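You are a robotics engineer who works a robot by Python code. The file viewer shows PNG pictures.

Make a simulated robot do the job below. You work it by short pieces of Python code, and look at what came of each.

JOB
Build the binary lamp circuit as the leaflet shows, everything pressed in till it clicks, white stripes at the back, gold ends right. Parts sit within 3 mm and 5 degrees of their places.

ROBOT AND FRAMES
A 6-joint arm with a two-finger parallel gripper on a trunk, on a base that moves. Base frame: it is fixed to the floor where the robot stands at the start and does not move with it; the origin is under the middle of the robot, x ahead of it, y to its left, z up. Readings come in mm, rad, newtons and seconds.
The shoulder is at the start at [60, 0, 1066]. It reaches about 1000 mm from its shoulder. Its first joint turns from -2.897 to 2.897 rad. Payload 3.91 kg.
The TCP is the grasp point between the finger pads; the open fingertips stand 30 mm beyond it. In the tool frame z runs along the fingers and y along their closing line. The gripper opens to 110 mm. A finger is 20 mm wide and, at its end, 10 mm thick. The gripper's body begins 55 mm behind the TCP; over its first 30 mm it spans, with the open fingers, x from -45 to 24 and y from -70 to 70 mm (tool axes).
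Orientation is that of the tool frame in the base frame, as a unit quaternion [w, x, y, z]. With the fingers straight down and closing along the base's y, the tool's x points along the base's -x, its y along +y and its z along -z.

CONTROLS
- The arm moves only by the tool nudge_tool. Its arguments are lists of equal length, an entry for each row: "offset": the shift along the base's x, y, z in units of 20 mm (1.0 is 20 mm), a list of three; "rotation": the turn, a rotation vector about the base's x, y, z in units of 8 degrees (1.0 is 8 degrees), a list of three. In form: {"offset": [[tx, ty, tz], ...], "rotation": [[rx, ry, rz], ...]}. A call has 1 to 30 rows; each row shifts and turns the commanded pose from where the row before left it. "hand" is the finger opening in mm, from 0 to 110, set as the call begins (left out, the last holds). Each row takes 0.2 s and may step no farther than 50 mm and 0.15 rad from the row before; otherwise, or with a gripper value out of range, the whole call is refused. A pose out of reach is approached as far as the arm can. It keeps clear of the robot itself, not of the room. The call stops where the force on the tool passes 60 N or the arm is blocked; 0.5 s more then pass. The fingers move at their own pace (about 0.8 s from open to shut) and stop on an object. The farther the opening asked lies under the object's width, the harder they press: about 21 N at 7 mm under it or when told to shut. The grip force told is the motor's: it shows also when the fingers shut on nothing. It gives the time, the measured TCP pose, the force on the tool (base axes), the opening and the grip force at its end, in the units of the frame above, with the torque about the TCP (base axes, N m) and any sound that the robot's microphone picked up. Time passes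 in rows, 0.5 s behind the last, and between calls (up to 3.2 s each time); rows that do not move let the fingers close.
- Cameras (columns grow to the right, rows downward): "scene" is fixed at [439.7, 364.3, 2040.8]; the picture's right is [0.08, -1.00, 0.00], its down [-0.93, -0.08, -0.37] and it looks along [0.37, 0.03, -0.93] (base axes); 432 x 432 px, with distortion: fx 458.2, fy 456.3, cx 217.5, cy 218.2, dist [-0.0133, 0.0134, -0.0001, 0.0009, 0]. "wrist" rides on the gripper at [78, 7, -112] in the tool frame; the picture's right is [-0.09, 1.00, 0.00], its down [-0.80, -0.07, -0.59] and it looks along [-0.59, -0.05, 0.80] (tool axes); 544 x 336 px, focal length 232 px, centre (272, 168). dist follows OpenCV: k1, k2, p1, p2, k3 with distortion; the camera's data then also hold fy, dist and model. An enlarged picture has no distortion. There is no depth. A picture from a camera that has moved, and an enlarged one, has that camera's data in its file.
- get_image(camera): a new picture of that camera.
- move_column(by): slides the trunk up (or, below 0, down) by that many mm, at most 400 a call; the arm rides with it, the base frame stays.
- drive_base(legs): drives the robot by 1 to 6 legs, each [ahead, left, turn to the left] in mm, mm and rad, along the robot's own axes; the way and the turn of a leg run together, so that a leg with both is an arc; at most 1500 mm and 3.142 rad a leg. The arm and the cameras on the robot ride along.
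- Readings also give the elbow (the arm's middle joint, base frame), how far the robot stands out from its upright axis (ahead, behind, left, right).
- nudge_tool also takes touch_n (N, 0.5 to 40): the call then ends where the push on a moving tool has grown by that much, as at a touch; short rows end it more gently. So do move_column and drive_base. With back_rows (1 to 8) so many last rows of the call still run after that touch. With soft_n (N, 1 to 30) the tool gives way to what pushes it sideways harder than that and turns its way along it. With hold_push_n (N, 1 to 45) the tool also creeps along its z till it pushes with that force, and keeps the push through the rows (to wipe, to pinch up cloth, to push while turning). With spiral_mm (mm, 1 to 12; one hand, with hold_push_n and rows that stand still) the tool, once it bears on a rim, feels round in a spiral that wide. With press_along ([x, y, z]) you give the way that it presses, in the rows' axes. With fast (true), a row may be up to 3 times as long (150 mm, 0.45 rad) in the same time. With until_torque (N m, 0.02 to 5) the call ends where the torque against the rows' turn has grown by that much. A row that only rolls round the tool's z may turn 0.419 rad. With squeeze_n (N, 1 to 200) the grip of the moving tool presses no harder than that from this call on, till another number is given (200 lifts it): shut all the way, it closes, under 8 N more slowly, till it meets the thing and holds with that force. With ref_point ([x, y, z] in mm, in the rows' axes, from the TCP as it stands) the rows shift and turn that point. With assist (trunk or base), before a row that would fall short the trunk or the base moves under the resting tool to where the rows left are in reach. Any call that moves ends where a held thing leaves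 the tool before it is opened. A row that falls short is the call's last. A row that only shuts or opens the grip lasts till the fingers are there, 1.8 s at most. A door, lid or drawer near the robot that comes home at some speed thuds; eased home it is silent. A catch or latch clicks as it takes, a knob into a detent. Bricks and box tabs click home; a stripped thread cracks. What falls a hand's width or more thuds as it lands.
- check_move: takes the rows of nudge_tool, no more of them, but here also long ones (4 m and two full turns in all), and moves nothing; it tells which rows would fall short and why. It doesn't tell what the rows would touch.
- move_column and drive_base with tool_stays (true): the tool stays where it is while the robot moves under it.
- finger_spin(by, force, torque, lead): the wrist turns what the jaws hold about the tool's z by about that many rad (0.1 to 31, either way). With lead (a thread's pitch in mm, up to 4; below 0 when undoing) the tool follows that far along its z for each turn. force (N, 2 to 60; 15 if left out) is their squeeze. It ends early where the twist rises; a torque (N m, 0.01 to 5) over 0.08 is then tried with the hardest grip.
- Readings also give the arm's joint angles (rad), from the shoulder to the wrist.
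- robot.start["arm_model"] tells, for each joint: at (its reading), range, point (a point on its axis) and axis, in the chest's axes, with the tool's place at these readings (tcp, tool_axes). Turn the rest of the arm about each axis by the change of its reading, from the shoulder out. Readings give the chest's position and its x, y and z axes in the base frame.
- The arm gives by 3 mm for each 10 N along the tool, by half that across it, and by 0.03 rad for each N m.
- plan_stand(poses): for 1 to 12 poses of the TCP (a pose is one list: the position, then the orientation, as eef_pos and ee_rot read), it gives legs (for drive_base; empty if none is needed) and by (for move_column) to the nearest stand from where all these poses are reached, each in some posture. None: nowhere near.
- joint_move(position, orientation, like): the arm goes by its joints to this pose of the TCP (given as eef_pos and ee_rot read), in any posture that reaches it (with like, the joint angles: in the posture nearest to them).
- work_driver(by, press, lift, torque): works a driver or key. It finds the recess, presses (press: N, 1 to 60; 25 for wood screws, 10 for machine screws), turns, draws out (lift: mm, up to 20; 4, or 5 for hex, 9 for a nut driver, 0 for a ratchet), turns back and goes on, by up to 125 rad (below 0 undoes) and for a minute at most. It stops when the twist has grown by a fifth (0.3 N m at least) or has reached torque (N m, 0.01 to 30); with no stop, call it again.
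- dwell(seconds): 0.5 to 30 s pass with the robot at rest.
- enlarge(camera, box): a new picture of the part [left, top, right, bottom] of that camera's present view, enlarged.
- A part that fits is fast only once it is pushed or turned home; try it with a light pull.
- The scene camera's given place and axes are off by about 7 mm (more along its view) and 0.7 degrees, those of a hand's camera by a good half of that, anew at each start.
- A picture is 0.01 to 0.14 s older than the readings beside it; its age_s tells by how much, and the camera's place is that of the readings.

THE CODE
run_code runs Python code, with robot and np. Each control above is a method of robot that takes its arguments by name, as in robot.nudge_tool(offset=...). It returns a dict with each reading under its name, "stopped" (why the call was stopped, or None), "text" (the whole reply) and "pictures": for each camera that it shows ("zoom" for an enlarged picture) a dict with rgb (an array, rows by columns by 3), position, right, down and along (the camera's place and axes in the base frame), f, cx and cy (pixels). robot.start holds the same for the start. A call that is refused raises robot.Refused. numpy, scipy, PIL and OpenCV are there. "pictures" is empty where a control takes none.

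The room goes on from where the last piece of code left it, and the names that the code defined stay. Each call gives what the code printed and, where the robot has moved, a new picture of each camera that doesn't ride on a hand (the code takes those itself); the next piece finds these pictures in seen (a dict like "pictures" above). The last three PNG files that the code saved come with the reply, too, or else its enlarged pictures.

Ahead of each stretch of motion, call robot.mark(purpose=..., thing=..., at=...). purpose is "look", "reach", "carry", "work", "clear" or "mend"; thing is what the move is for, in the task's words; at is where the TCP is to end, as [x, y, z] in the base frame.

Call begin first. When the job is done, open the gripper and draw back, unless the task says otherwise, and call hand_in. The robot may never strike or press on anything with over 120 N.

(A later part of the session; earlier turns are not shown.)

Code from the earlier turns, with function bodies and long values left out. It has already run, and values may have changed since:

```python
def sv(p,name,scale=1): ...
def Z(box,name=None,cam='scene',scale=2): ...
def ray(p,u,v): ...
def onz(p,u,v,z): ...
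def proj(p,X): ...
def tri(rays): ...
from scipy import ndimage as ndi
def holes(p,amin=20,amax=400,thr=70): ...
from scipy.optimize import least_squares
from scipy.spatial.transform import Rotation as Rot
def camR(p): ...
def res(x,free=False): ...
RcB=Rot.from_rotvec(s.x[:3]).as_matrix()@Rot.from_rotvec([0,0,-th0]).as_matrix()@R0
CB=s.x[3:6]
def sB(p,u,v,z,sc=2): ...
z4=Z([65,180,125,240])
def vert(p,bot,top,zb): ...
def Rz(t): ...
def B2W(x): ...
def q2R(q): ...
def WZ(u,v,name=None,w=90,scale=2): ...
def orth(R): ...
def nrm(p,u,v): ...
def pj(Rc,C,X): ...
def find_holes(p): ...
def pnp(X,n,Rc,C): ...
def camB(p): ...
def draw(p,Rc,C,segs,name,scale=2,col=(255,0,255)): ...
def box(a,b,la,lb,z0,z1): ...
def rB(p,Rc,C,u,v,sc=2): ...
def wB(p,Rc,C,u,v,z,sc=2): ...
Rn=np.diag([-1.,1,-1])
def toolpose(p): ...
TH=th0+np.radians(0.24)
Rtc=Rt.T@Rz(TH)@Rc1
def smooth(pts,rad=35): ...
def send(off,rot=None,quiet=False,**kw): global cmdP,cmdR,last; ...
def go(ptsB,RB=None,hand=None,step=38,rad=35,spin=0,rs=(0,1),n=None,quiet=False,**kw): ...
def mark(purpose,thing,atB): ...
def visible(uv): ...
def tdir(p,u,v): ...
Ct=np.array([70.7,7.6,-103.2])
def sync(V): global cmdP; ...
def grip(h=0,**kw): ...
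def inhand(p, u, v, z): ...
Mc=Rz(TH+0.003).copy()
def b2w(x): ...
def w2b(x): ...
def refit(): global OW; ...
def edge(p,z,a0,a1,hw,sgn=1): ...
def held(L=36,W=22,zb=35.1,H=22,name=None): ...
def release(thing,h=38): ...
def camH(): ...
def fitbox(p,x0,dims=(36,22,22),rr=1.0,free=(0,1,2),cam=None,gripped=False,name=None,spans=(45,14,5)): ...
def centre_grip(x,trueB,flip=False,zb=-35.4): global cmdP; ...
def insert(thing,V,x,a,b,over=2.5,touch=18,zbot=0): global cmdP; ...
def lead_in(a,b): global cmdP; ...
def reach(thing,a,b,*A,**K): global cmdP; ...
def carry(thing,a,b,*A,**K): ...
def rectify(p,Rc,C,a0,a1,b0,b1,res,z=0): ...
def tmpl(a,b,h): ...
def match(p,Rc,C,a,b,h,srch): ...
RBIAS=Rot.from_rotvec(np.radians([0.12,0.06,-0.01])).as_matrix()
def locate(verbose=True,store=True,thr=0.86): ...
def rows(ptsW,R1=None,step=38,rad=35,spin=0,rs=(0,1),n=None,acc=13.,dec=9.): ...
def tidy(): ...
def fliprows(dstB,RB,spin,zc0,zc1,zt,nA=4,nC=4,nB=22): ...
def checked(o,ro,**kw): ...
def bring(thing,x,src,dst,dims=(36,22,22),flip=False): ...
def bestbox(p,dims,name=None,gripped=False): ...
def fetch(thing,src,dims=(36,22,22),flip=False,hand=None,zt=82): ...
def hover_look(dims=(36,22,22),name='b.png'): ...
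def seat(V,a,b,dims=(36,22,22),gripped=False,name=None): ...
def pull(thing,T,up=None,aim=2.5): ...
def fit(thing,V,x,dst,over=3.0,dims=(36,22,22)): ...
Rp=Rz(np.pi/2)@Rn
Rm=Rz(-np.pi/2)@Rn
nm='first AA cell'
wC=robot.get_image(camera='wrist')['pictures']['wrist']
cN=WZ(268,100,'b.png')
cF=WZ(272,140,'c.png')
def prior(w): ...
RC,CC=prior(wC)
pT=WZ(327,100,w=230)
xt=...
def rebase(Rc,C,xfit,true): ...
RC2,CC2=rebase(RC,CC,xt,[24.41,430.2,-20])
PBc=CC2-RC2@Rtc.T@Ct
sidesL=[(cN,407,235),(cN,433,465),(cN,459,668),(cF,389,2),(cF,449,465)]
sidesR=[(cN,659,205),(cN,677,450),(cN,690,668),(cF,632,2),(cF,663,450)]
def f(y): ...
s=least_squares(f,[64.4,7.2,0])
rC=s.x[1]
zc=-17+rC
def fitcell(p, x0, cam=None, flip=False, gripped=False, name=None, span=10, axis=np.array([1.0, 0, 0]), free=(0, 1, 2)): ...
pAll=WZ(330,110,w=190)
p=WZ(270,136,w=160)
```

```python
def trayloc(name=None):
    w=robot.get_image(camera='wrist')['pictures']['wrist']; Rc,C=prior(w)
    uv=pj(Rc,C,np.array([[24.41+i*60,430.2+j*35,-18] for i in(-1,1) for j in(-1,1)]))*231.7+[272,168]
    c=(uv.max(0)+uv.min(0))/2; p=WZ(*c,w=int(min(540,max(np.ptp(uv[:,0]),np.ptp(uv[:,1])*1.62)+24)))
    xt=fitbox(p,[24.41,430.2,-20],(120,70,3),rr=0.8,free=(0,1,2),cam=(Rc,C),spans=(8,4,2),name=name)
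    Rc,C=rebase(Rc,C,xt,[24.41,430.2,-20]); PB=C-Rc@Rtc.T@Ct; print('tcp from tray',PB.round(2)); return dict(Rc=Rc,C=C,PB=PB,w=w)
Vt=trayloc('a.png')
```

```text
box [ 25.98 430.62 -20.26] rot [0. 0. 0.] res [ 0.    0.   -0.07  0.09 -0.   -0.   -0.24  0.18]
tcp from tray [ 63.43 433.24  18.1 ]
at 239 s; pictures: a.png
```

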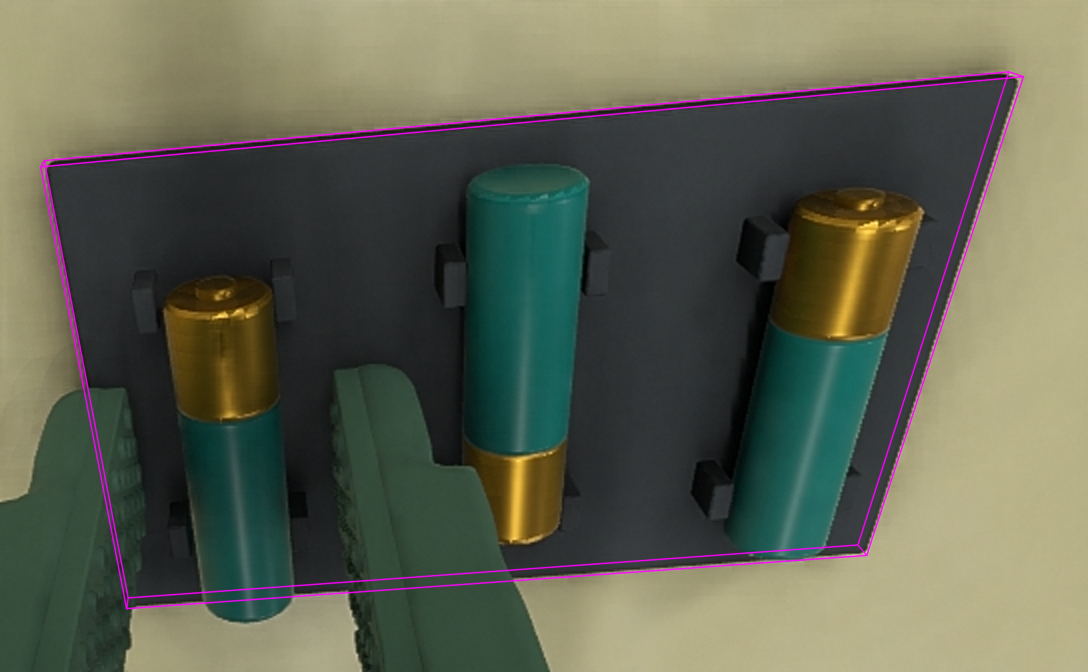

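```python
cmdP=b2w(Vt['PB'])
r=send([Mc@np.array([0.45,-0.3,-0.4]),[0,0,0],[0,0,0]],hand=0,quiet=True)
xg=fitcell(WZ(270,136,w=160),[1.5,0,-28],gripped=True,span=12)
assert 11<r['finger_gap']<15.5
c=w2b(cmdP); mark('carry',nm,[90,259.6,40])
go([[c[0],c[1],80],[90,259.6,80],[90,259.6,54]],rad=[(40,50),(50,22)],step=38,quiet=True)
V=locate(); sv(V['w'],'a.png',2); x=fitcell(WZ(270,136,w=160),xg,gripped=True,name='b.png',span=10)
```

```text
cmdB [ 63.9 432.9  17.7] readB [ 65.2 433.2  17.3] F [ 0.2 -0.7 -0.3] gap 13.1 20.9 n 3
cell [  2.78  -0.07 -29.24] yaw,pitch [0. 0.] res [ 0.14  0.13 -0.02  0.21 -0.13]
  cmdB [ 90.  259.6  54. ] readB [ 90.7 260.2  53.5] F [-0.5  0.2 -0.3] gap 13.1 20.9 n 11
marks 11 / 14 rms 0.02 mm sd [0.04 0.05 0.12] | tcpB [ 90.73 260.82  53.33] minus cmd [ 0.73  1.22 -0.67] rot deg [  0.23  -0.16 -89.85] vs prior [-0.05 -0.04  0.02]
cell [  2.01   0.16 -28.27] yaw,pitch [0. 0.] res [-0.11 -0.11 -0.05  0.04 -0.  ]
at 243 s; pictures: scene, a.png, b.png
```

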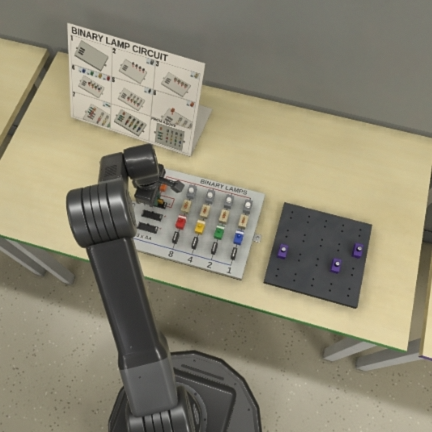

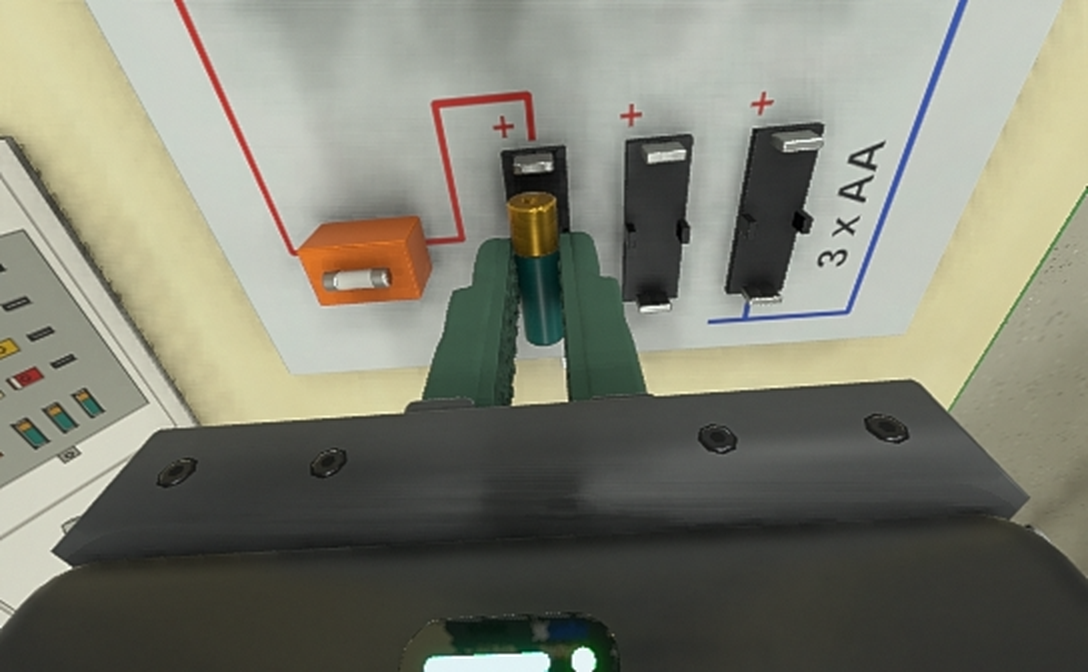

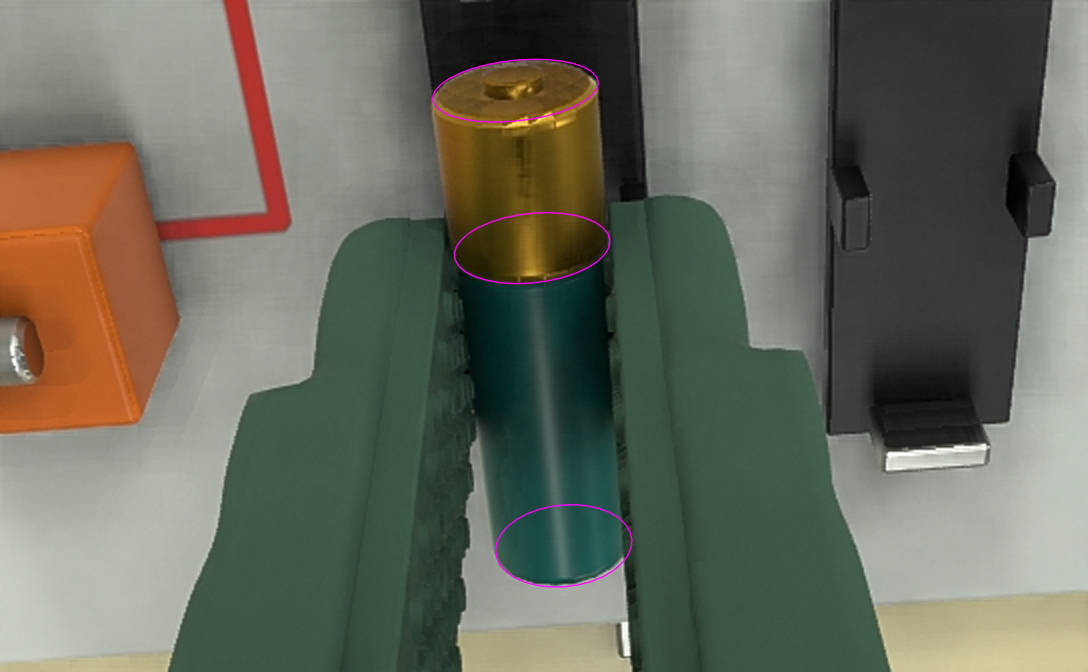

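```python
def lowercell(thing,V,xh,a,zend=36.5,touch=8):
    sync(V); c=w2b(cmdP); pb=V['RtB']@(Rn@np.asarray(xh)); T=np.array([a,261,10.2])-pb
    mark('work',thing,T)
    zs_=list(np.linspace(c[2]-1,43,4))+list(np.arange(41,zend-0.01,-1.5))
    P=np.array([c]+[[T[0],T[1],z] for z in zs_])
    r=send(np.diff(P,axis=0)@Mc.T,touch_n=touch,quiet=True); print('heard',r.get('heard'),'T',T.round(2)); return r,T
r,T=lowercell(nm,V,[1.75,0.1,-27.7],90)
Va=locate(); sv(Va['w'],'a.png',1); x2=fitcell(WZ(270,132,w=160),x,gripped=True,name='b.png',span=8)
print(Va['PB']+Va['RtB']@Rn@x2[:3])
```

```text
clock: 244.6 | eef_pos: [963.3, 603.2, 843.4] | ee_rot: [0.001, -0.636, 0.772, -0.002] | contact_force: [-0.1, 2.3, -0.8] | ft_torque: [0.04, 0.02, -0.04] | finger_gap: 13.0 | finger_force: 21.2 |  || extra: {"joints allow a turn about the tool's z of": [4.014, -1.92], 'stopped in row 7': "the force on the tool changed by as much as was asked; the commanded pose now lies on the row's line, as far along as the tool got"} stopped: stopped in row 7: the force on the tool changed by as much as was asked; the commanded pose now lies on the row's line, as far along as the tool got
  cmdB [ 90.  259.2  36.5] readB [ 90.2 258.   42.9] F [-0.5  2.2 -0.8] gap 13.0 21.2 n 8
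heard None T [ 89.98 259.23  37.9 ]
marks 11 / 14 rms 0.02 mm sd [0.03 0.04 0.11] | tcpB [ 90.08 259.43  41.57] minus cmd [0.1  0.2  5.07] rot deg [  0.18  -0.11 -89.84] vs prior [-0.    0.01 -0.06]
cell [  1.62  -0.   -27.66] yaw,pitch [0. 0.] res [ 0.09  0.09  0.04 -0.04  0.  ]
[ 90.166 261.073  13.908]
at 245 s; pictures: scene, a.png, b.png
```

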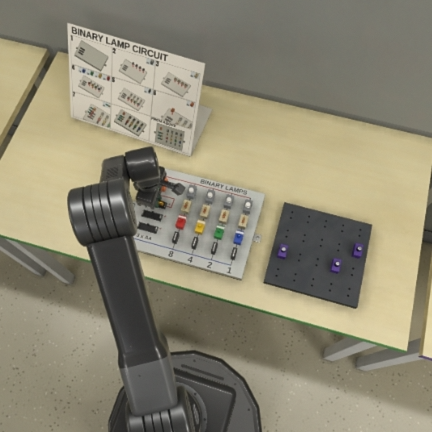

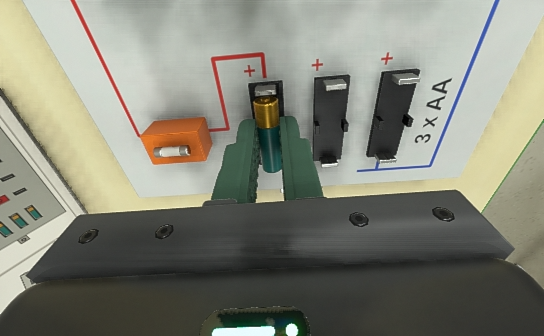

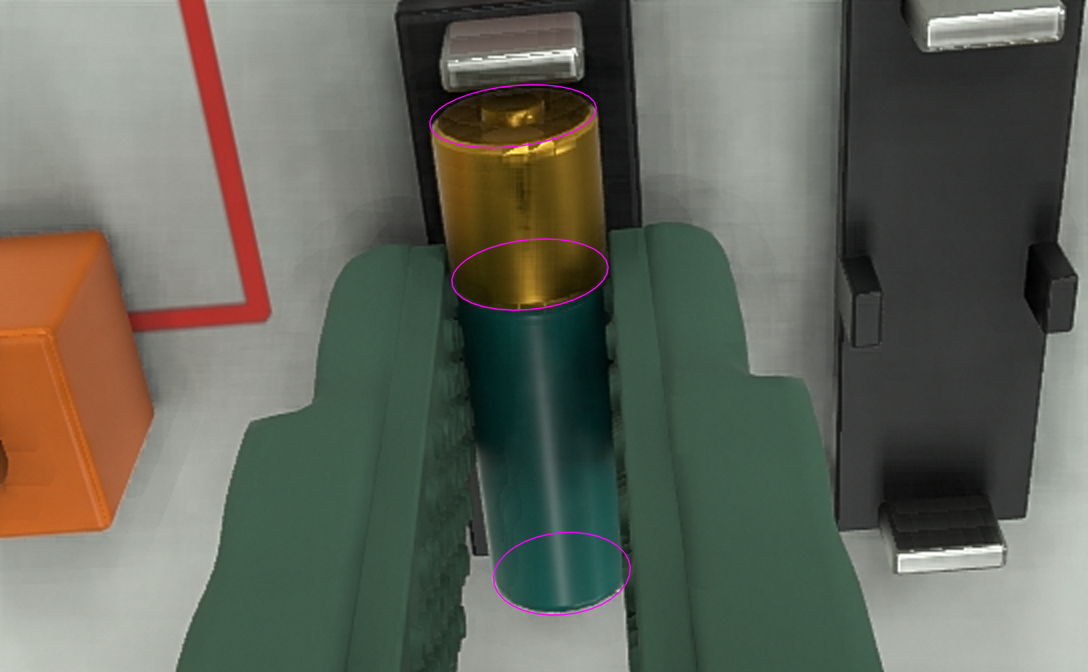

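```python
sync(Va); mark('work',nm,T)
r=send([[0,0,-1.6],[0,0,-1.6],[0,0,-1.4],[0,0,0],[0,0,0]],quiet=True); print(r.get('heard'),r['mean force'],r['ft_torque'])
Va=locate(); x2=fitcell(WZ(270,132,w=160),x2,gripped=True,name='b.png',span=8)
print(Va['PB']+Va['RtB']@Rn@x2[:3])
```

```text
cmdB [ 90.1 259.4  37. ] readB [ 90.2 258.   42.9] F [-2.2  2.2  9.1] gap 13.1 21.1 n 5
None [-2.05, 1.94, 9.47] [0.07, 0.04, 0.01]
marks 11 / 14 rms 0.02 mm sd [0.03 0.04 0.11] | tcpB [ 90.07 259.4   41.57] minus cmd [-0.01 -0.02  4.6 ] rot deg [  0.23  -0.11 -89.84] vs prior [-0.    0.01 -0.06]
cell [  1.01   0.07 -26.78] yaw,pitch [0. 0.] res [ 0.04  0.04  0.06 -0.16  0.06]
[ 90.096 260.446  14.79 ]
at 246 s; pictures: scene, b.png
```

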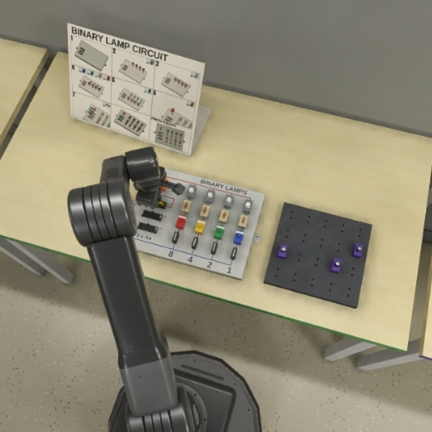

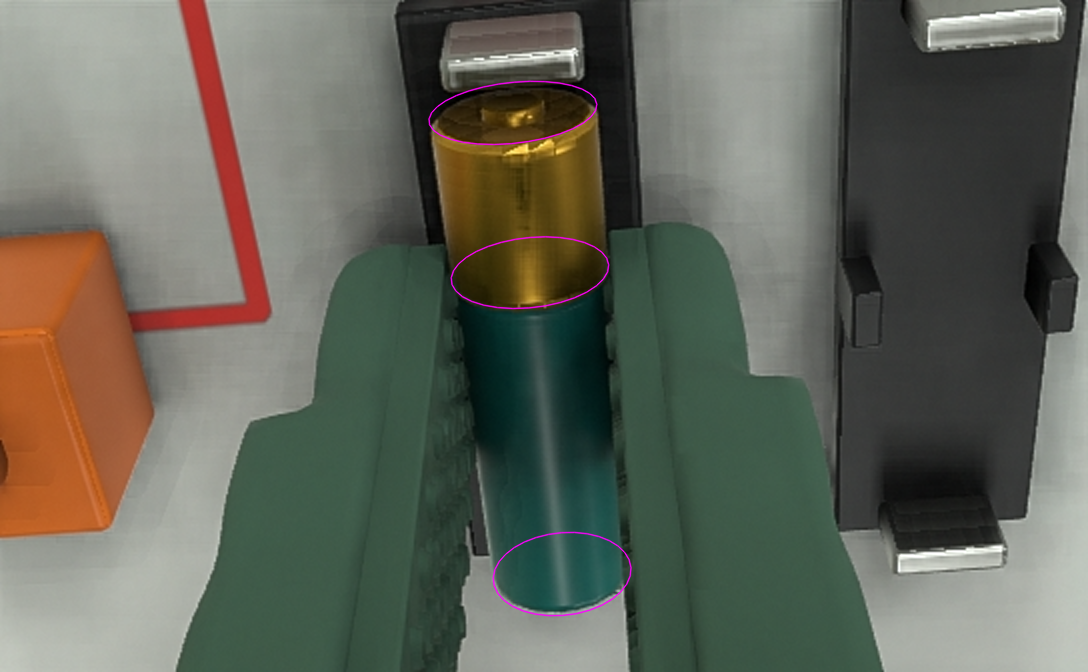

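```python
c=w2b(cmdP); mark('clear',nm,[90,260.5,54])
r=send([[0,0,4.6],[0,0,0],[0,0,0],[0,0,0],[0,0,4],Mc@np.array([0,0.8,5]),Mc@np.array([0,0.6,3.5])],hand=21,quiet=True); print(r.get('heard'))
Va=locate(); p=WZ(270,122,w=160); x2=fitcell(p,[90,261,11],cam=(Va['Rc'],Va['C']),axis=np.array([0,1.,0]),name='b.png',span=14)
```

```text
cmdB [ 90.1 260.8  54.1] readB [ 90.7 258.3  57.2] F [0.9 0.7 0.5] gap 21.0 0.1 n 7
None
marks 10 / 14 rms 0.02 mm sd [0.04 0.05 0.14] | tcpB [ 90.18 259.6   55.17] minus cmd [ 0.1  -1.23  1.1 ] rot deg [  0.16  -0.09 -89.83] vs prior [-0.04 -0.02  0.03]
cell [ 89.82 257.93  18.5 ] yaw,pitch [0. 0.] res [-0.04 -0.05 -0.05 -0.28  0.28 -0.27  0.02 -0.34  0.18]
at 247 s; pictures: scene, b.png
```

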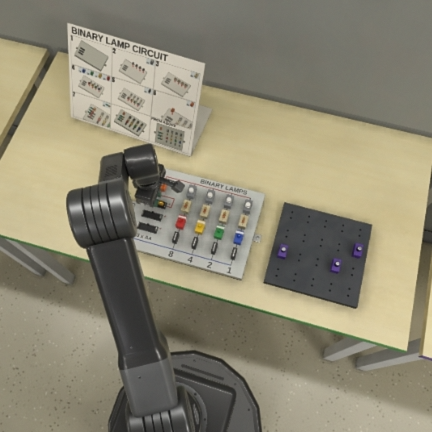

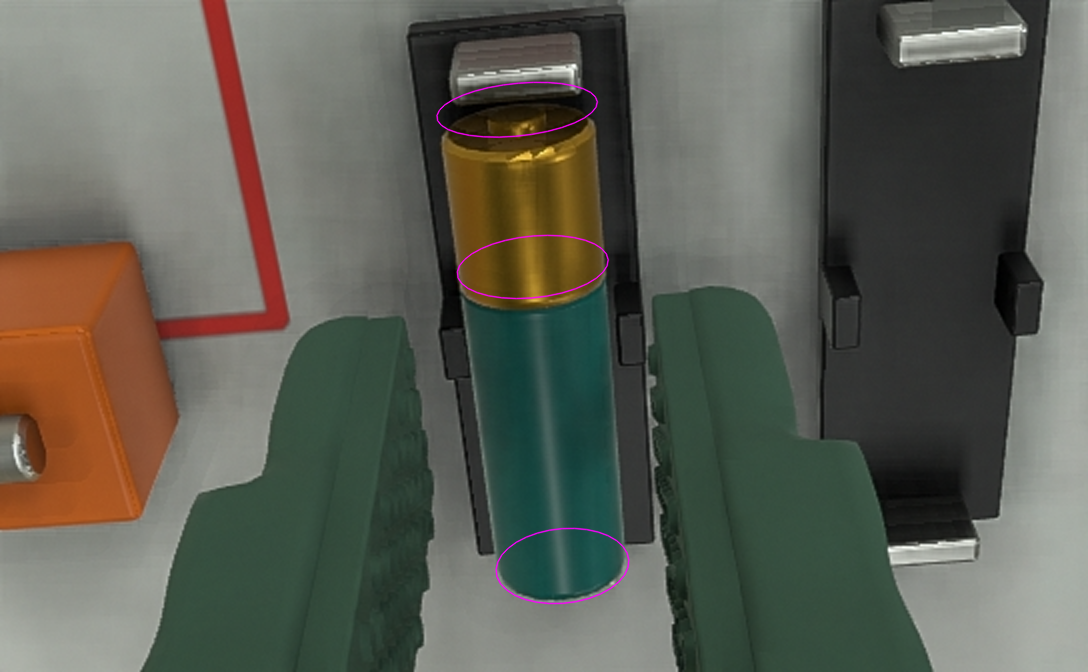

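```python
for z0 in (10.2,12,14):
    x2=fitcell(p,[90,261,z0],cam=(Va['Rc'],Va['C']),axis=np.array([0,1.,0]),name='b.png',span=5,free=(0,1,2,4))
Z([135,185,183,233],'c.png')
```

```text
cell [ 90.1  258.53  15.45] yaw,pitch [0.   6.27] res [-0.17 -0.02  0.14 -0.04  0.    0.    0.01 -0.04  0.03]
cell [ 90.12 260.08  15.16] yaw,pitch [ 0.   -0.81] res [ 0.01 -0.04  0.01 -0.03  0.01  0.01 -0.   -0.    0.01]
cell [ 90.13 260.56  14.92] yaw,pitch [0.   0.75] res [ 0.   -0.04  0.06 -0.01 -0.01  0.04  0.01 -0.   -0.  ]
at 247 s; pictures: b.png, c.png
```

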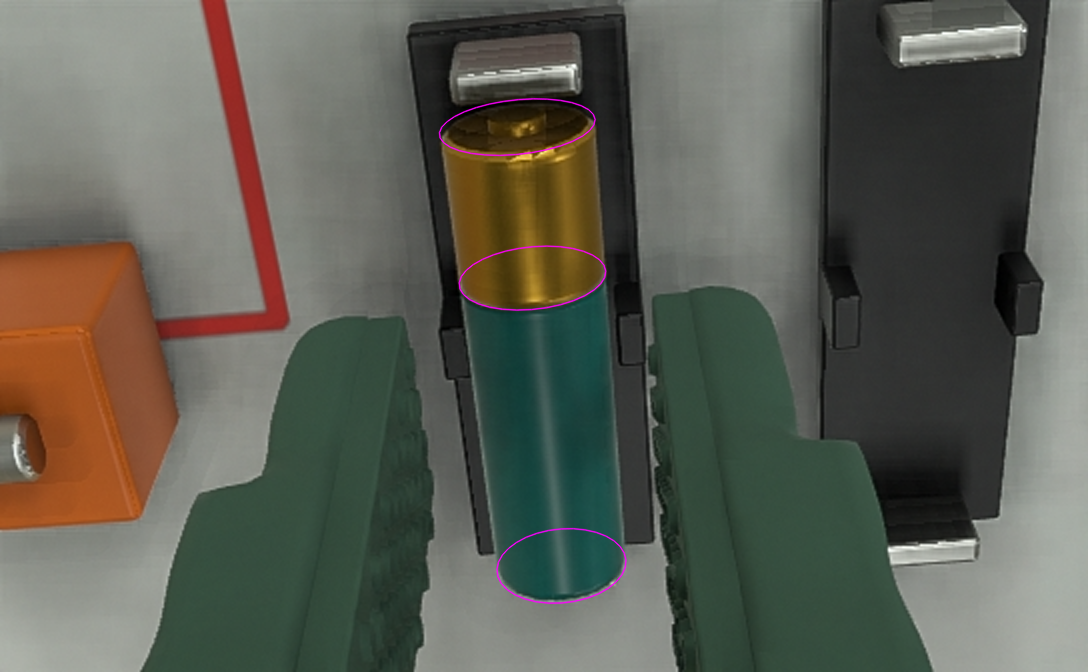

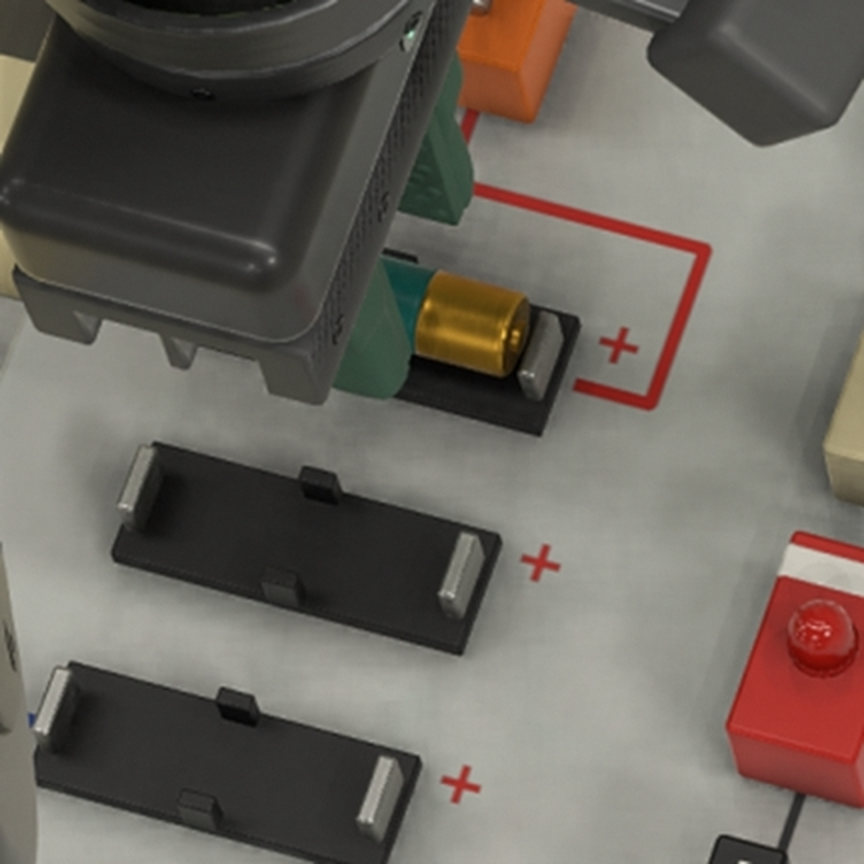

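```python
sync(Va); c=w2b(cmdP); mark('work',nm,[90,261,47.4])
P=np.array([c,c]+[[90,261,z] for z in (54,52,50,48,46,44.5,43,43)])
r=send(np.diff(P,axis=0)@Mc.T,hand=0,quiet=True); print(r.get('heard'),r['ft_torque'])
Va=locate(); sv(WZ(270,130,w=160),'b.png',2)
```

```text
cmdB [ 90. 261.  43.] readB [ 90.3 260.1  49.9] F [ 1.1 -1.3 12.5] gap 0.0 15.9 n 9
snap [-0.05, 0.0, -0.02]
marks 11 / 14 rms 0.02 mm sd [0.04 0.04 0.11] | tcpB [ 90.05 261.38  47.66] minus cmd [0.05 0.38 4.66] rot deg [  0.23  -0.24 -89.82] vs prior [-0.02  0.   -0.02]
at 250 s; pictures: scene, b.png
```

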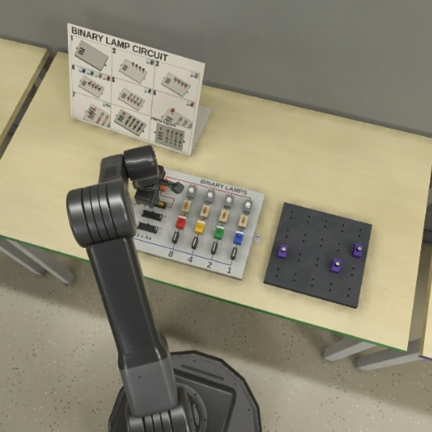

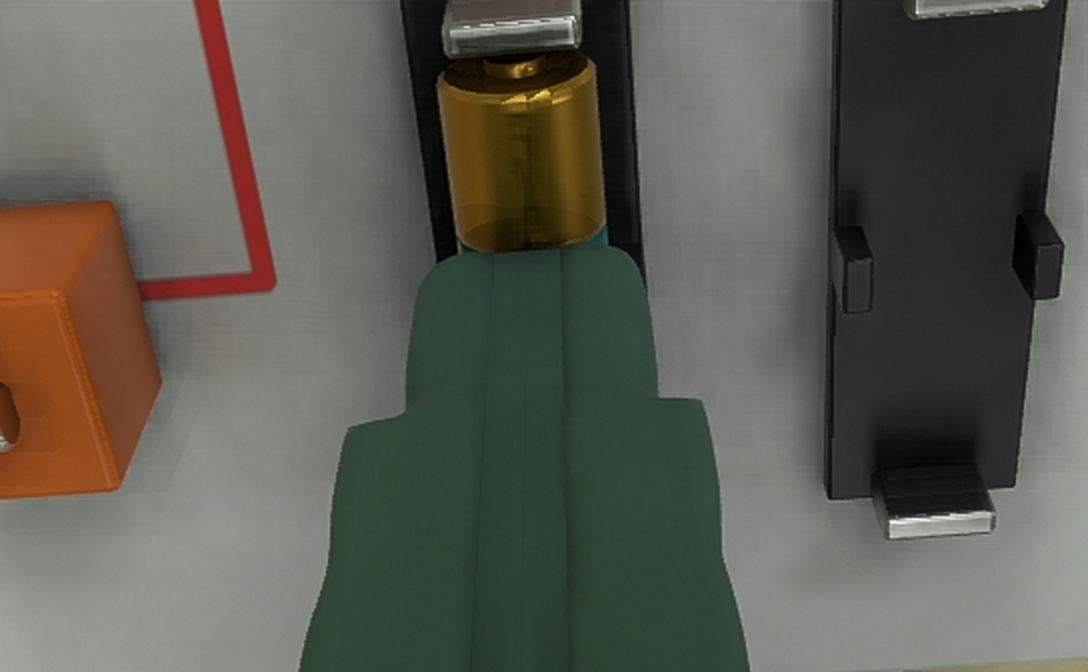

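```python
def unpress(thing):
    c=w2b(cmdP); mark('clear',thing,[c[0],c[1],58]); return send([[0,0,(58-c[2])*.4],[0,0,(58-c[2])*.6]],quiet=True)
def reachcell(thing,a,b):
    c=w2b(cmdP); mark('reach',thing,[a,b,17.7])
    r=go([[c[0],c[1],70],[a,b,70],[a,b,17.7]],Rp,hand=27,rad=[(12,40),(50,28)],step=40,quiet=True); assert not r['stopped']
unpress(nm)
nm='second AA cell'
reachcell(nm,-15.5,430.2)
Vt=trayloc('a.png'); g0=Rn@Vt['Rc']@Rtc.T
e0=Rn@(Vt['Rc']@Rtc.T).T@(np.array([-15.5,430.1,-10.4])-Vt['PB']); print('expect',e0)
x=fitcell(WZ(270,136,w=160),e0,name='b.png',span=10); tidy()
```

```text
cmdB [ 90. 261.  58.] readB [ 90.5 260.4  60.3] F [ 0.3 -0.  -0.1] gap 0.0 16.8 n 2
  cmdB [-15.5 430.2  17.7] readB [-13.8 428.3  17.5] F [-0.1  0.5  0.9] gap 27.3 0.1 n 11
box [ 25.3  429.1  -20.39] rot [0. 0. 0.] res [-0.   -0.   -0.   -0.   -0.18  0.23 -0.03  0.03]
tcp from tray [-15.76 428.84  17.74]
expect [  1.262  -0.211 -28.145]
cell [  2.64  -0.33 -29.8 ] yaw,pitch [0. 0.] res [ 0.12 -0.15  0.29  0.06  0.06  0.01 -0.01  0.17 -0.14]
at 253 s; pictures: scene, sum.png
```

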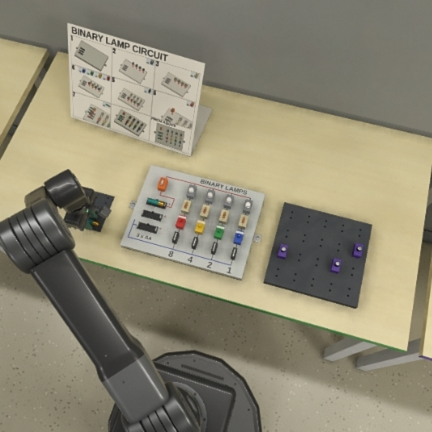

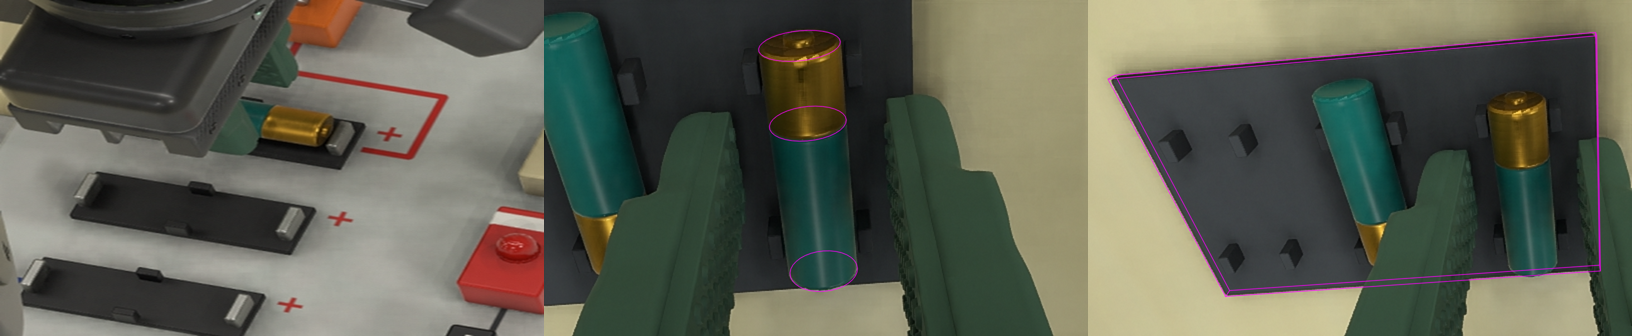

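```python
def bringcell(thing,Vt,a,flip=False):
    global cmdP
    zh=-9.85-Vt['PB'][2]; dz=0 if abs(zh+27.5)<0.7 else zh+27.5
    e0=np.array([cb-Vt['PB'][1],0,zh])
    x=fitcell(WZ(270,136,w=160),e0,flip=flip,span=14,free=(0,1))
    cmdP=b2w(Vt['PB']); da=-x[1] if abs(x[1])>0.5 else 0
    r=send([Mc@np.array([da,0,dz]),[0,0,0],[0,0,0]] if (da or dz) else [[0,0,0]],hand=0,quiet=True); assert 11<r['finger_gap']<15.5
    Vg=trayloc(); zh=-9.85-Vg['PB'][2]
    xg=fitcell(WZ(270,136,w=160),[x[0],0,zh],flip=flip,gripped=True,span=12,free=(0,1),name='c.png')
    c=w2b(cmdP); b=261+(xg[0] if flip else -xg[0]); mark('carry',thing,[a,b,41.5])
    if flip: checked(*fliprows([a,b,54],Rm,-1,48,68,84,nA=4,nC=3))
    else: go([[c[0],c[1],80],[a,b,80],[a,b,54]],rad=[(40,50),(50,22)],step=38,quiet=True)
    V=locate(); sv(V['w'],'a.png',1); x=fitcell(WZ(270,136,w=160),xg,flip=flip,gripped=True,name='b.png',span=8,free=(0,1))
    fitcell(WZ(270,136,w=160),x,flip=flip,gripped=True,span=5)
    return V,x
cb=430.1
V,x=bringcell(nm,Vt,50); tidy()
```

```text
cell [  1.26  -0.28 -27.59] yaw,pitch [0. 0.] res [ 0.06 -0.03  0.07  0.08  0.03 -0.02  0.24  0.03 -0.35]
  cmdB [-15.8 428.8  17.7] readB [-15.3 429.4  18.3] F [-0.9  0.2  0.7] gap 12.9 20.7 n 1
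box [ 25.36 429.77 -19.1 ] rot [0. 0. 0.] res [ 0.02 -0.09  0.03 -0.21  0.    0.03  0.02  0.02]
tcp from tray [-15.23 429.27  17.26]
cell [  0.72   0.11 -27.11] yaw,pitch [0. 0.] res [-0.04 -0.04  0.37  0.02 -0.31]
  cmdB [ 50.  260.3  54. ] readB [ 52.8 260.1  55.1] F [-0.2 -0.5  0.1] gap 12.9 21.0 n 11
marks 11 / 14 rms 0.02 mm sd [0.04 0.04 0.07] | tcpB [ 51.23 261.21  54.01] minus cmd [1.23 0.93 0.01] rot deg [ -0.17  -0.12 -89.81] vs prior [0.02 0.01 0.06]
cell [  0.66   0.21 -27.11] yaw,pitch [0. 0.] res [-0.15 -0.15  0.28  0.03 -0.31]
cell [  1.63   0.13 -28.91] yaw,pitch [0. 0.] res [-0.04 -0.04 -0.05  0.09 -0.04]
at 257 s; pictures: scene, sum.png
```

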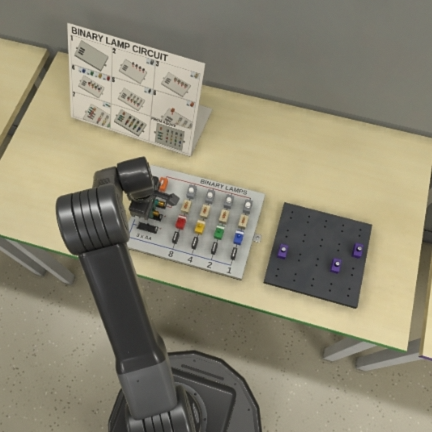

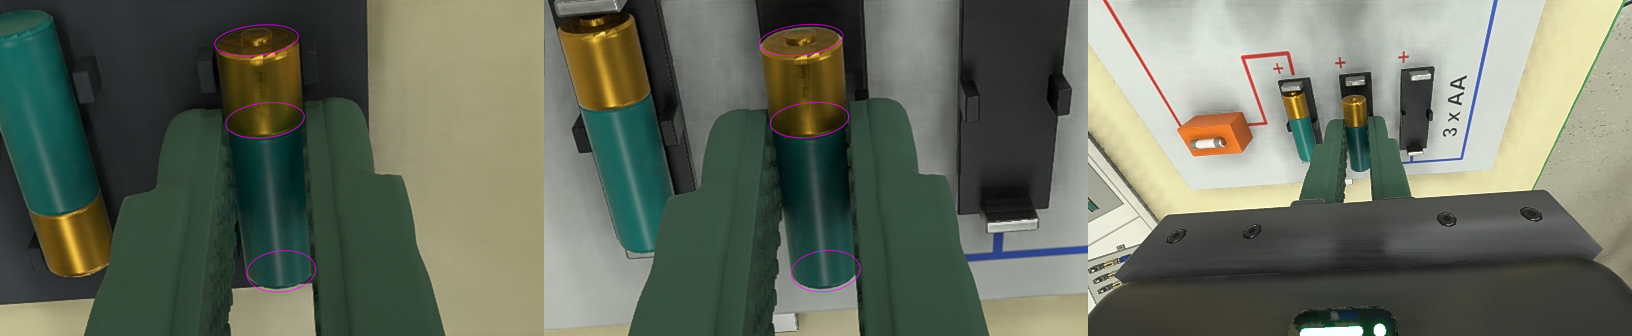

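```python
def setcell(thing,V,xh,a):
    sync(V); c=w2b(cmdP); pb=V['RtB']@(Rn@np.asarray(xh)); T=np.array([a,261,14.0])-pb
    mark('carry',thing,T)
    zs_=[c[2]-1]+list(np.linspace(c[2]-1,T[2]+1,4)[1:])+[T[2]-1.2]
    P=np.array([c]+[[T[0],T[1],z] for z in zs_])
    r=send(np.diff(P,axis=0)@Mc.T,touch_n=10,quiet=True); Va=locate(); print('heard',r.get('heard'),'over catch',(Va['PB']-T).round(2))
    sv(WZ(270,130,w=160),'c.png')
    assert Va['PB'][2]-T[2]<1.6,'not down'
    return Va
def letgo(thing,Va,a,flip=False):
    c=w2b(cmdP); d=np.array([a-c[0],261-c[1],0]); mark('clear',thing,[a,261,55])
    r=send(np.array([[0,0,0],[0,0,4],d*.5+[0,0,6],d*.5+[0,0,55-c[2]-10]])@Mc.T,hand=21,quiet=True); print(r.get('heard'))
    Va=locate(); p=WZ(270,122,w=160)
    x2=fitcell(p,[a,261,14.3],cam=(Va['Rc'],Va['C']),flip=flip,axis=np.array([0,-1. if flip else 1.,0]),name='b.png',span=5)
    return Va,x2
def presscell(thing,Va,a):
    sync(Va); c=w2b(cmdP); assert c[2]>53; mark('work',thing,[a,261,47.5])
    P=np.array([c,c]+[[a,261,z] for z in (53,51,49,47,45,43.5,43.5)])
    r=send(np.diff(P,axis=0)@Mc.T,hand=0,quiet=True); print('heard',r.get('heard'))
    Va=locate(); sv(WZ(270,130,w=160),'a.png'); return r,Va
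Va=setcell(nm,V,[1.0,0.1,-27.8],50)
Va,x2=letgo(nm,Va,50); tidy()
```

```text
cmdB [ 50.1 260.1  40.6] readB [ 50.1 260.4  44.7] F [-0.6 -2.8  6.3] gap 12.9 21.2 n 5
marks 11 / 14 rms 0.02 mm sd [0.04 0.03 0.06] | tcpB [ 49.99 259.94  43.38] minus cmd [-0.12 -0.14  2.77] rot deg [ -0.1   -0.08 -89.83] vs prior [-0.03 -0.04  0.03]
heard None over catch [-0.12 -0.14  1.57]
  cmdB [ 50. 261.  55.] readB [ 50.2 261.7  56.1] F [ 0.5 -0.2 -0.4] gap 21.2 0.1 n 4
None
marks 10 / 14 rms 0.02 mm sd [0.05 0.04 0.07] | tcpB [ 49.52 262.12  54.32] minus cmd [-0.48  1.12 -0.68] rot deg [ -0.16  -0.05 -89.83] vs prior [-0.03 -0.02  0.01]
cell [ 50.   261.11  14.88] yaw,pitch [0. 0.] res [ 0.05  0.05  0.05  0.05  0.05  0.05  0.05  0.   -0.04]
at 260 s; pictures: scene, sum.png
```

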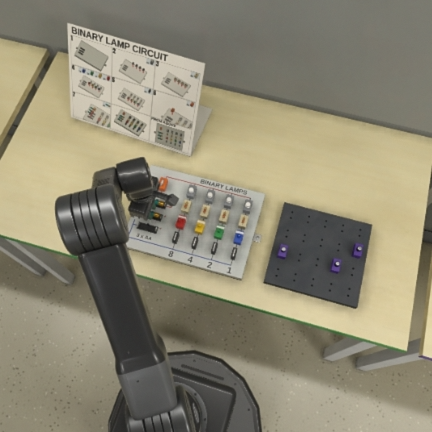

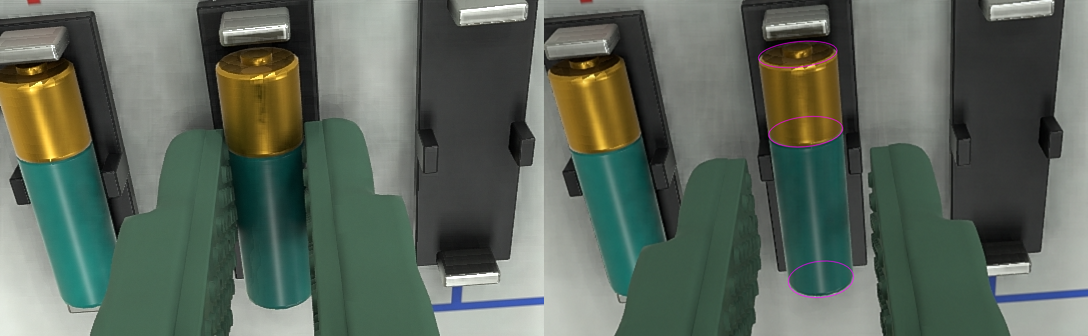

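```python
r,Va=presscell(nm,Va,50)
assert r.get('heard')=='snap' and Va['PB'][2]<48.5
unpress(nm)
nm='third AA cell'
c=w2b(cmdP); mark('reach',nm,[24.4,428.6,17.2])
r=go([[c[0],c[1],70],[24.4,428.6,70],[24.4,428.6,17.2]],Rp,hand=27,rad=[(12,40),(50,28)],step=40,quiet=True); assert not r['stopped']
Vt=trayloc('c.png')
x=fitcell(WZ(270,130,w=170),[425.1-Vt['PB'][1],Vt['PB'][0]-24.35,-9.85-Vt['PB'][2]],flip=True,name='b.png',span=8); tidy()
```

```text
cmdB [ 50.  261.   43.5] readB [ 51.3 260.4  49.2] F [-2.1 -1.3  9.1] gap 0.0 16.4 n 8
heard snap
marks 11 / 14 rms 0.02 mm sd [0.04 0.03 0.07] | tcpB [ 49.62 261.3   47.7 ] minus cmd [-0.38  0.3   4.2 ] rot deg [  0.19   0.33 -89.83] vs prior [-0.03  0.01 -0.02]
  cmdB [ 50. 261.  58.] readB [ 50.3 259.8  59.8] F [-0.4  0.9  0.2] gap 0.0 16.2 n 2
  cmdB [ 24.4 428.6  17.2] readB [ 23.2 426.7  18.1] F [ 0.2 -0.2 -0.5] gap 26.9 0.0 n 10
box [ 24.91 431.28 -20.69] rot [0. 0. 0.] res [ 0.06  0.01  0.01  0.09 -0.05  0.01 -0.05  0.01]
tcp from tray [ 21.83 427.5   19.12]
cell [ -2.46  -2.49 -28.92] yaw,pitch [0. 0.] res [ 0.38 -0.19 -0.1  -0.25 -0.07  0.25 -0.07  0.07 -0.  ]
at 265 s; pictures: scene, sum.png
```

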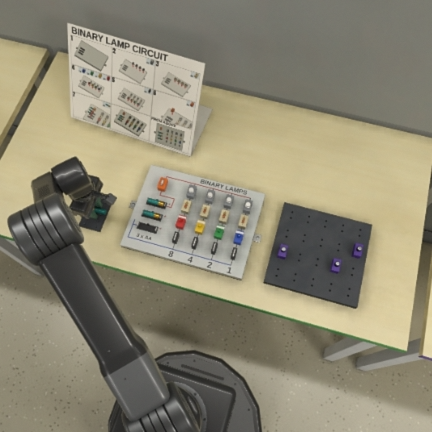

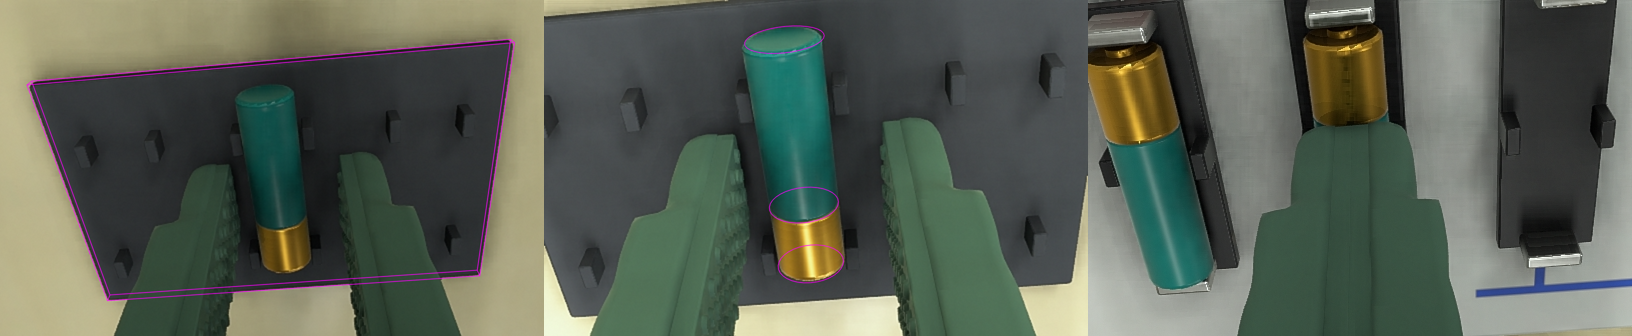

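```python
cmdP=b2w(Vt['PB'])
r=send([Mc@np.array([2.5,0.3,-1.9]),[0,0,0],[0,0,0]],hand=0,quiet=True); assert 11<r['finger_gap']<15.5
Vg=trayloc(); zh=-9.85-Vg['PB'][2]
xg=fitcell(WZ(270,130,w=170),[425.1-Vg['PB'][1],0,zh],flip=True,gripped=True,span=8,name='c.png'); print('expected',425.1-Vg['PB'][1],zh)
assert -28.8<zh<-25.5
b=261+xg[0]; mark('carry',nm,[10,b,42])
r=checked(*fliprows([10,b,55],Rm,-1,50,68,84,nA=4,nC=3))
V=locate(); sv(V['w'],'a.png',1); x=fitcell(WZ(270,130,w=170),xg,flip=True,gripped=True,name='b.png',span=6); tidy()
```

```text
cmdB [ 24.3 427.8  17.2] readB [ 25.9 427.2  17. ] F [0.7 0.5 0.7] gap 13.0 20.7 n 3
box [ 24.66 430.39 -20.26] rot [0. 0. 0.] res [ 0.12  0.12  0.3   0.31 -0.09 -0.03 -0.05 -0.06]
tcp from tray [ 24.6  427.67  16.72]
cell [ -2.73   0.11 -26.29] yaw,pitch [0. 0.] res [ 0.    0.   -0.1   0.15 -0.03]
expected -2.566770603102782 -26.571997264269434
  cmdB [ 10.  258.3  55. ] readB [ 13.6 258.4  54.5] F [ 0.6  0.  -1.1] gap 13.0 21.7 n 29
marks 7 / 14 rms 0.03 mm sd [0.08 0.06 0.17] | tcpB [ 12.4  258.51  53.81] minus cmd [ 2.4   0.24 -1.19] rot deg [ -0.16   0.16 -89.95] vs prior [-0.04 -0.12 -0.12]
cell [ -2.87   0.08 -26.37] yaw,pitch [0. 0.] res [ 0.05  0.05  0.03 -0.02 -0.01]
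at 272 s; pictures: scene, sum.png
```

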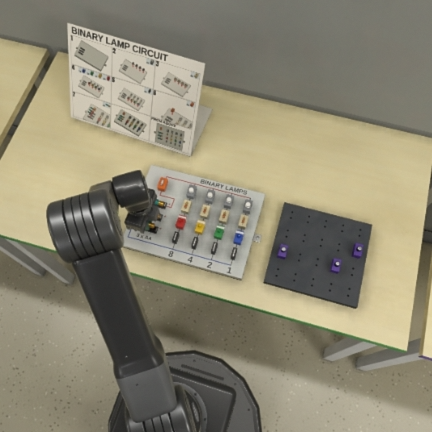

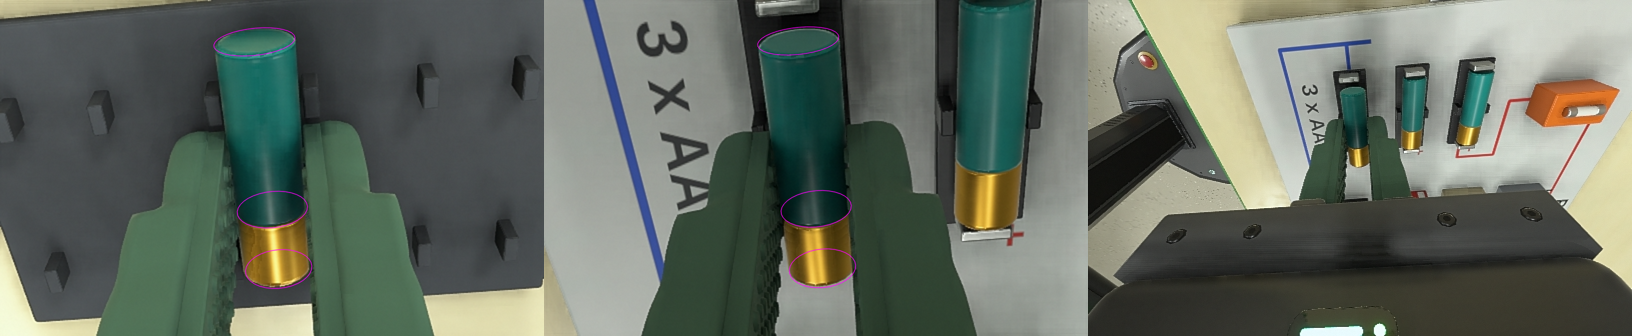

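```python
xn=fitcell(WZ(325,105,w=170),[50,261,10.2],cam=(V['Rc'],V['C']),flip=True,axis=np.array([0,-1.,0]),span=5,free=(0,1))
assert abs(xn[1]-261)<0.6
Va=setcell(nm,V,[-2.8,0.1,-26.8],10)
Va,x2=letgo(nm,Va,10,flip=True); tidy()
```

```text
cell [ 50.16 260.69  10.2 ] yaw,pitch [0. 0.] res [ 0.11  0.06  0.12  0.09  0.09  0.1   0.06 -0.04 -0.01]
  cmdB [ 10.  258.2  39.6] readB [  9.9 256.8  43.3] F [ 1.7 -2.7  5.1] gap 13.0 21.2 n 5
marks 7 / 14 rms 0.03 mm sd [0.05 0.05 0.15] | tcpB [  9.32 258.2   42.22] minus cmd [-0.68 -0.    2.62] rot deg [ -0.09   0.05 -89.99] vs prior [-0.04 -0.08 -0.03]
heard None over catch [-0.68 -0.    1.42]
  cmdB [ 10. 261.  55.] readB [ 10.3 260.8  56.9] F [-1.2  0.8 -0.5] gap 21.0 0.1 n 4
None
marks 7 / 14 rms 0.03 mm sd [0.07 0.05 0.15] | tcpB [  9.1  260.93  55.42] minus cmd [-0.9  -0.07  0.42] rot deg [ -0.32   0.09 -89.98] vs prior [-0.02 -0.07  0.  ]
cell [  9.48 260.93  15.58] yaw,pitch [0. 0.] res [-0.    0.09  0.1   0.09  0.1  -0.    0.08 -0.03 -0.04]
at 276 s; pictures: scene, sum.png
```

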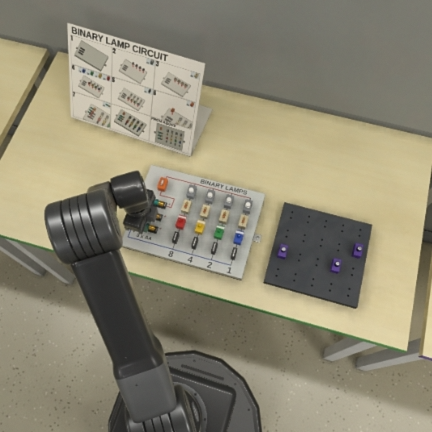

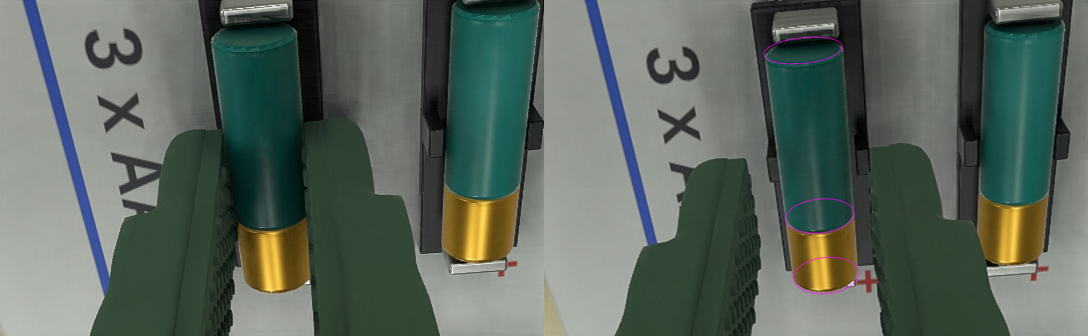

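```python
r,Va=presscell(nm,Va,10); tidy()
```

```text
cmdB [ 10.  261.   43.5] readB [ 11.1 259.1  49.1] F [ 0.6 -1.1 12. ] gap 0.0 16.4 n 8
heard snap
marks 8 / 14 rms 0.03 mm sd [0.06 0.05 0.14] | tcpB [ 10.44 260.95  47.72] minus cmd [ 0.44 -0.05  4.22] rot deg [ -0.1    0.04 -89.95] vs prior [-0.06 -0.1  -0.04]
at 278 s; pictures: scene, sum.png
```

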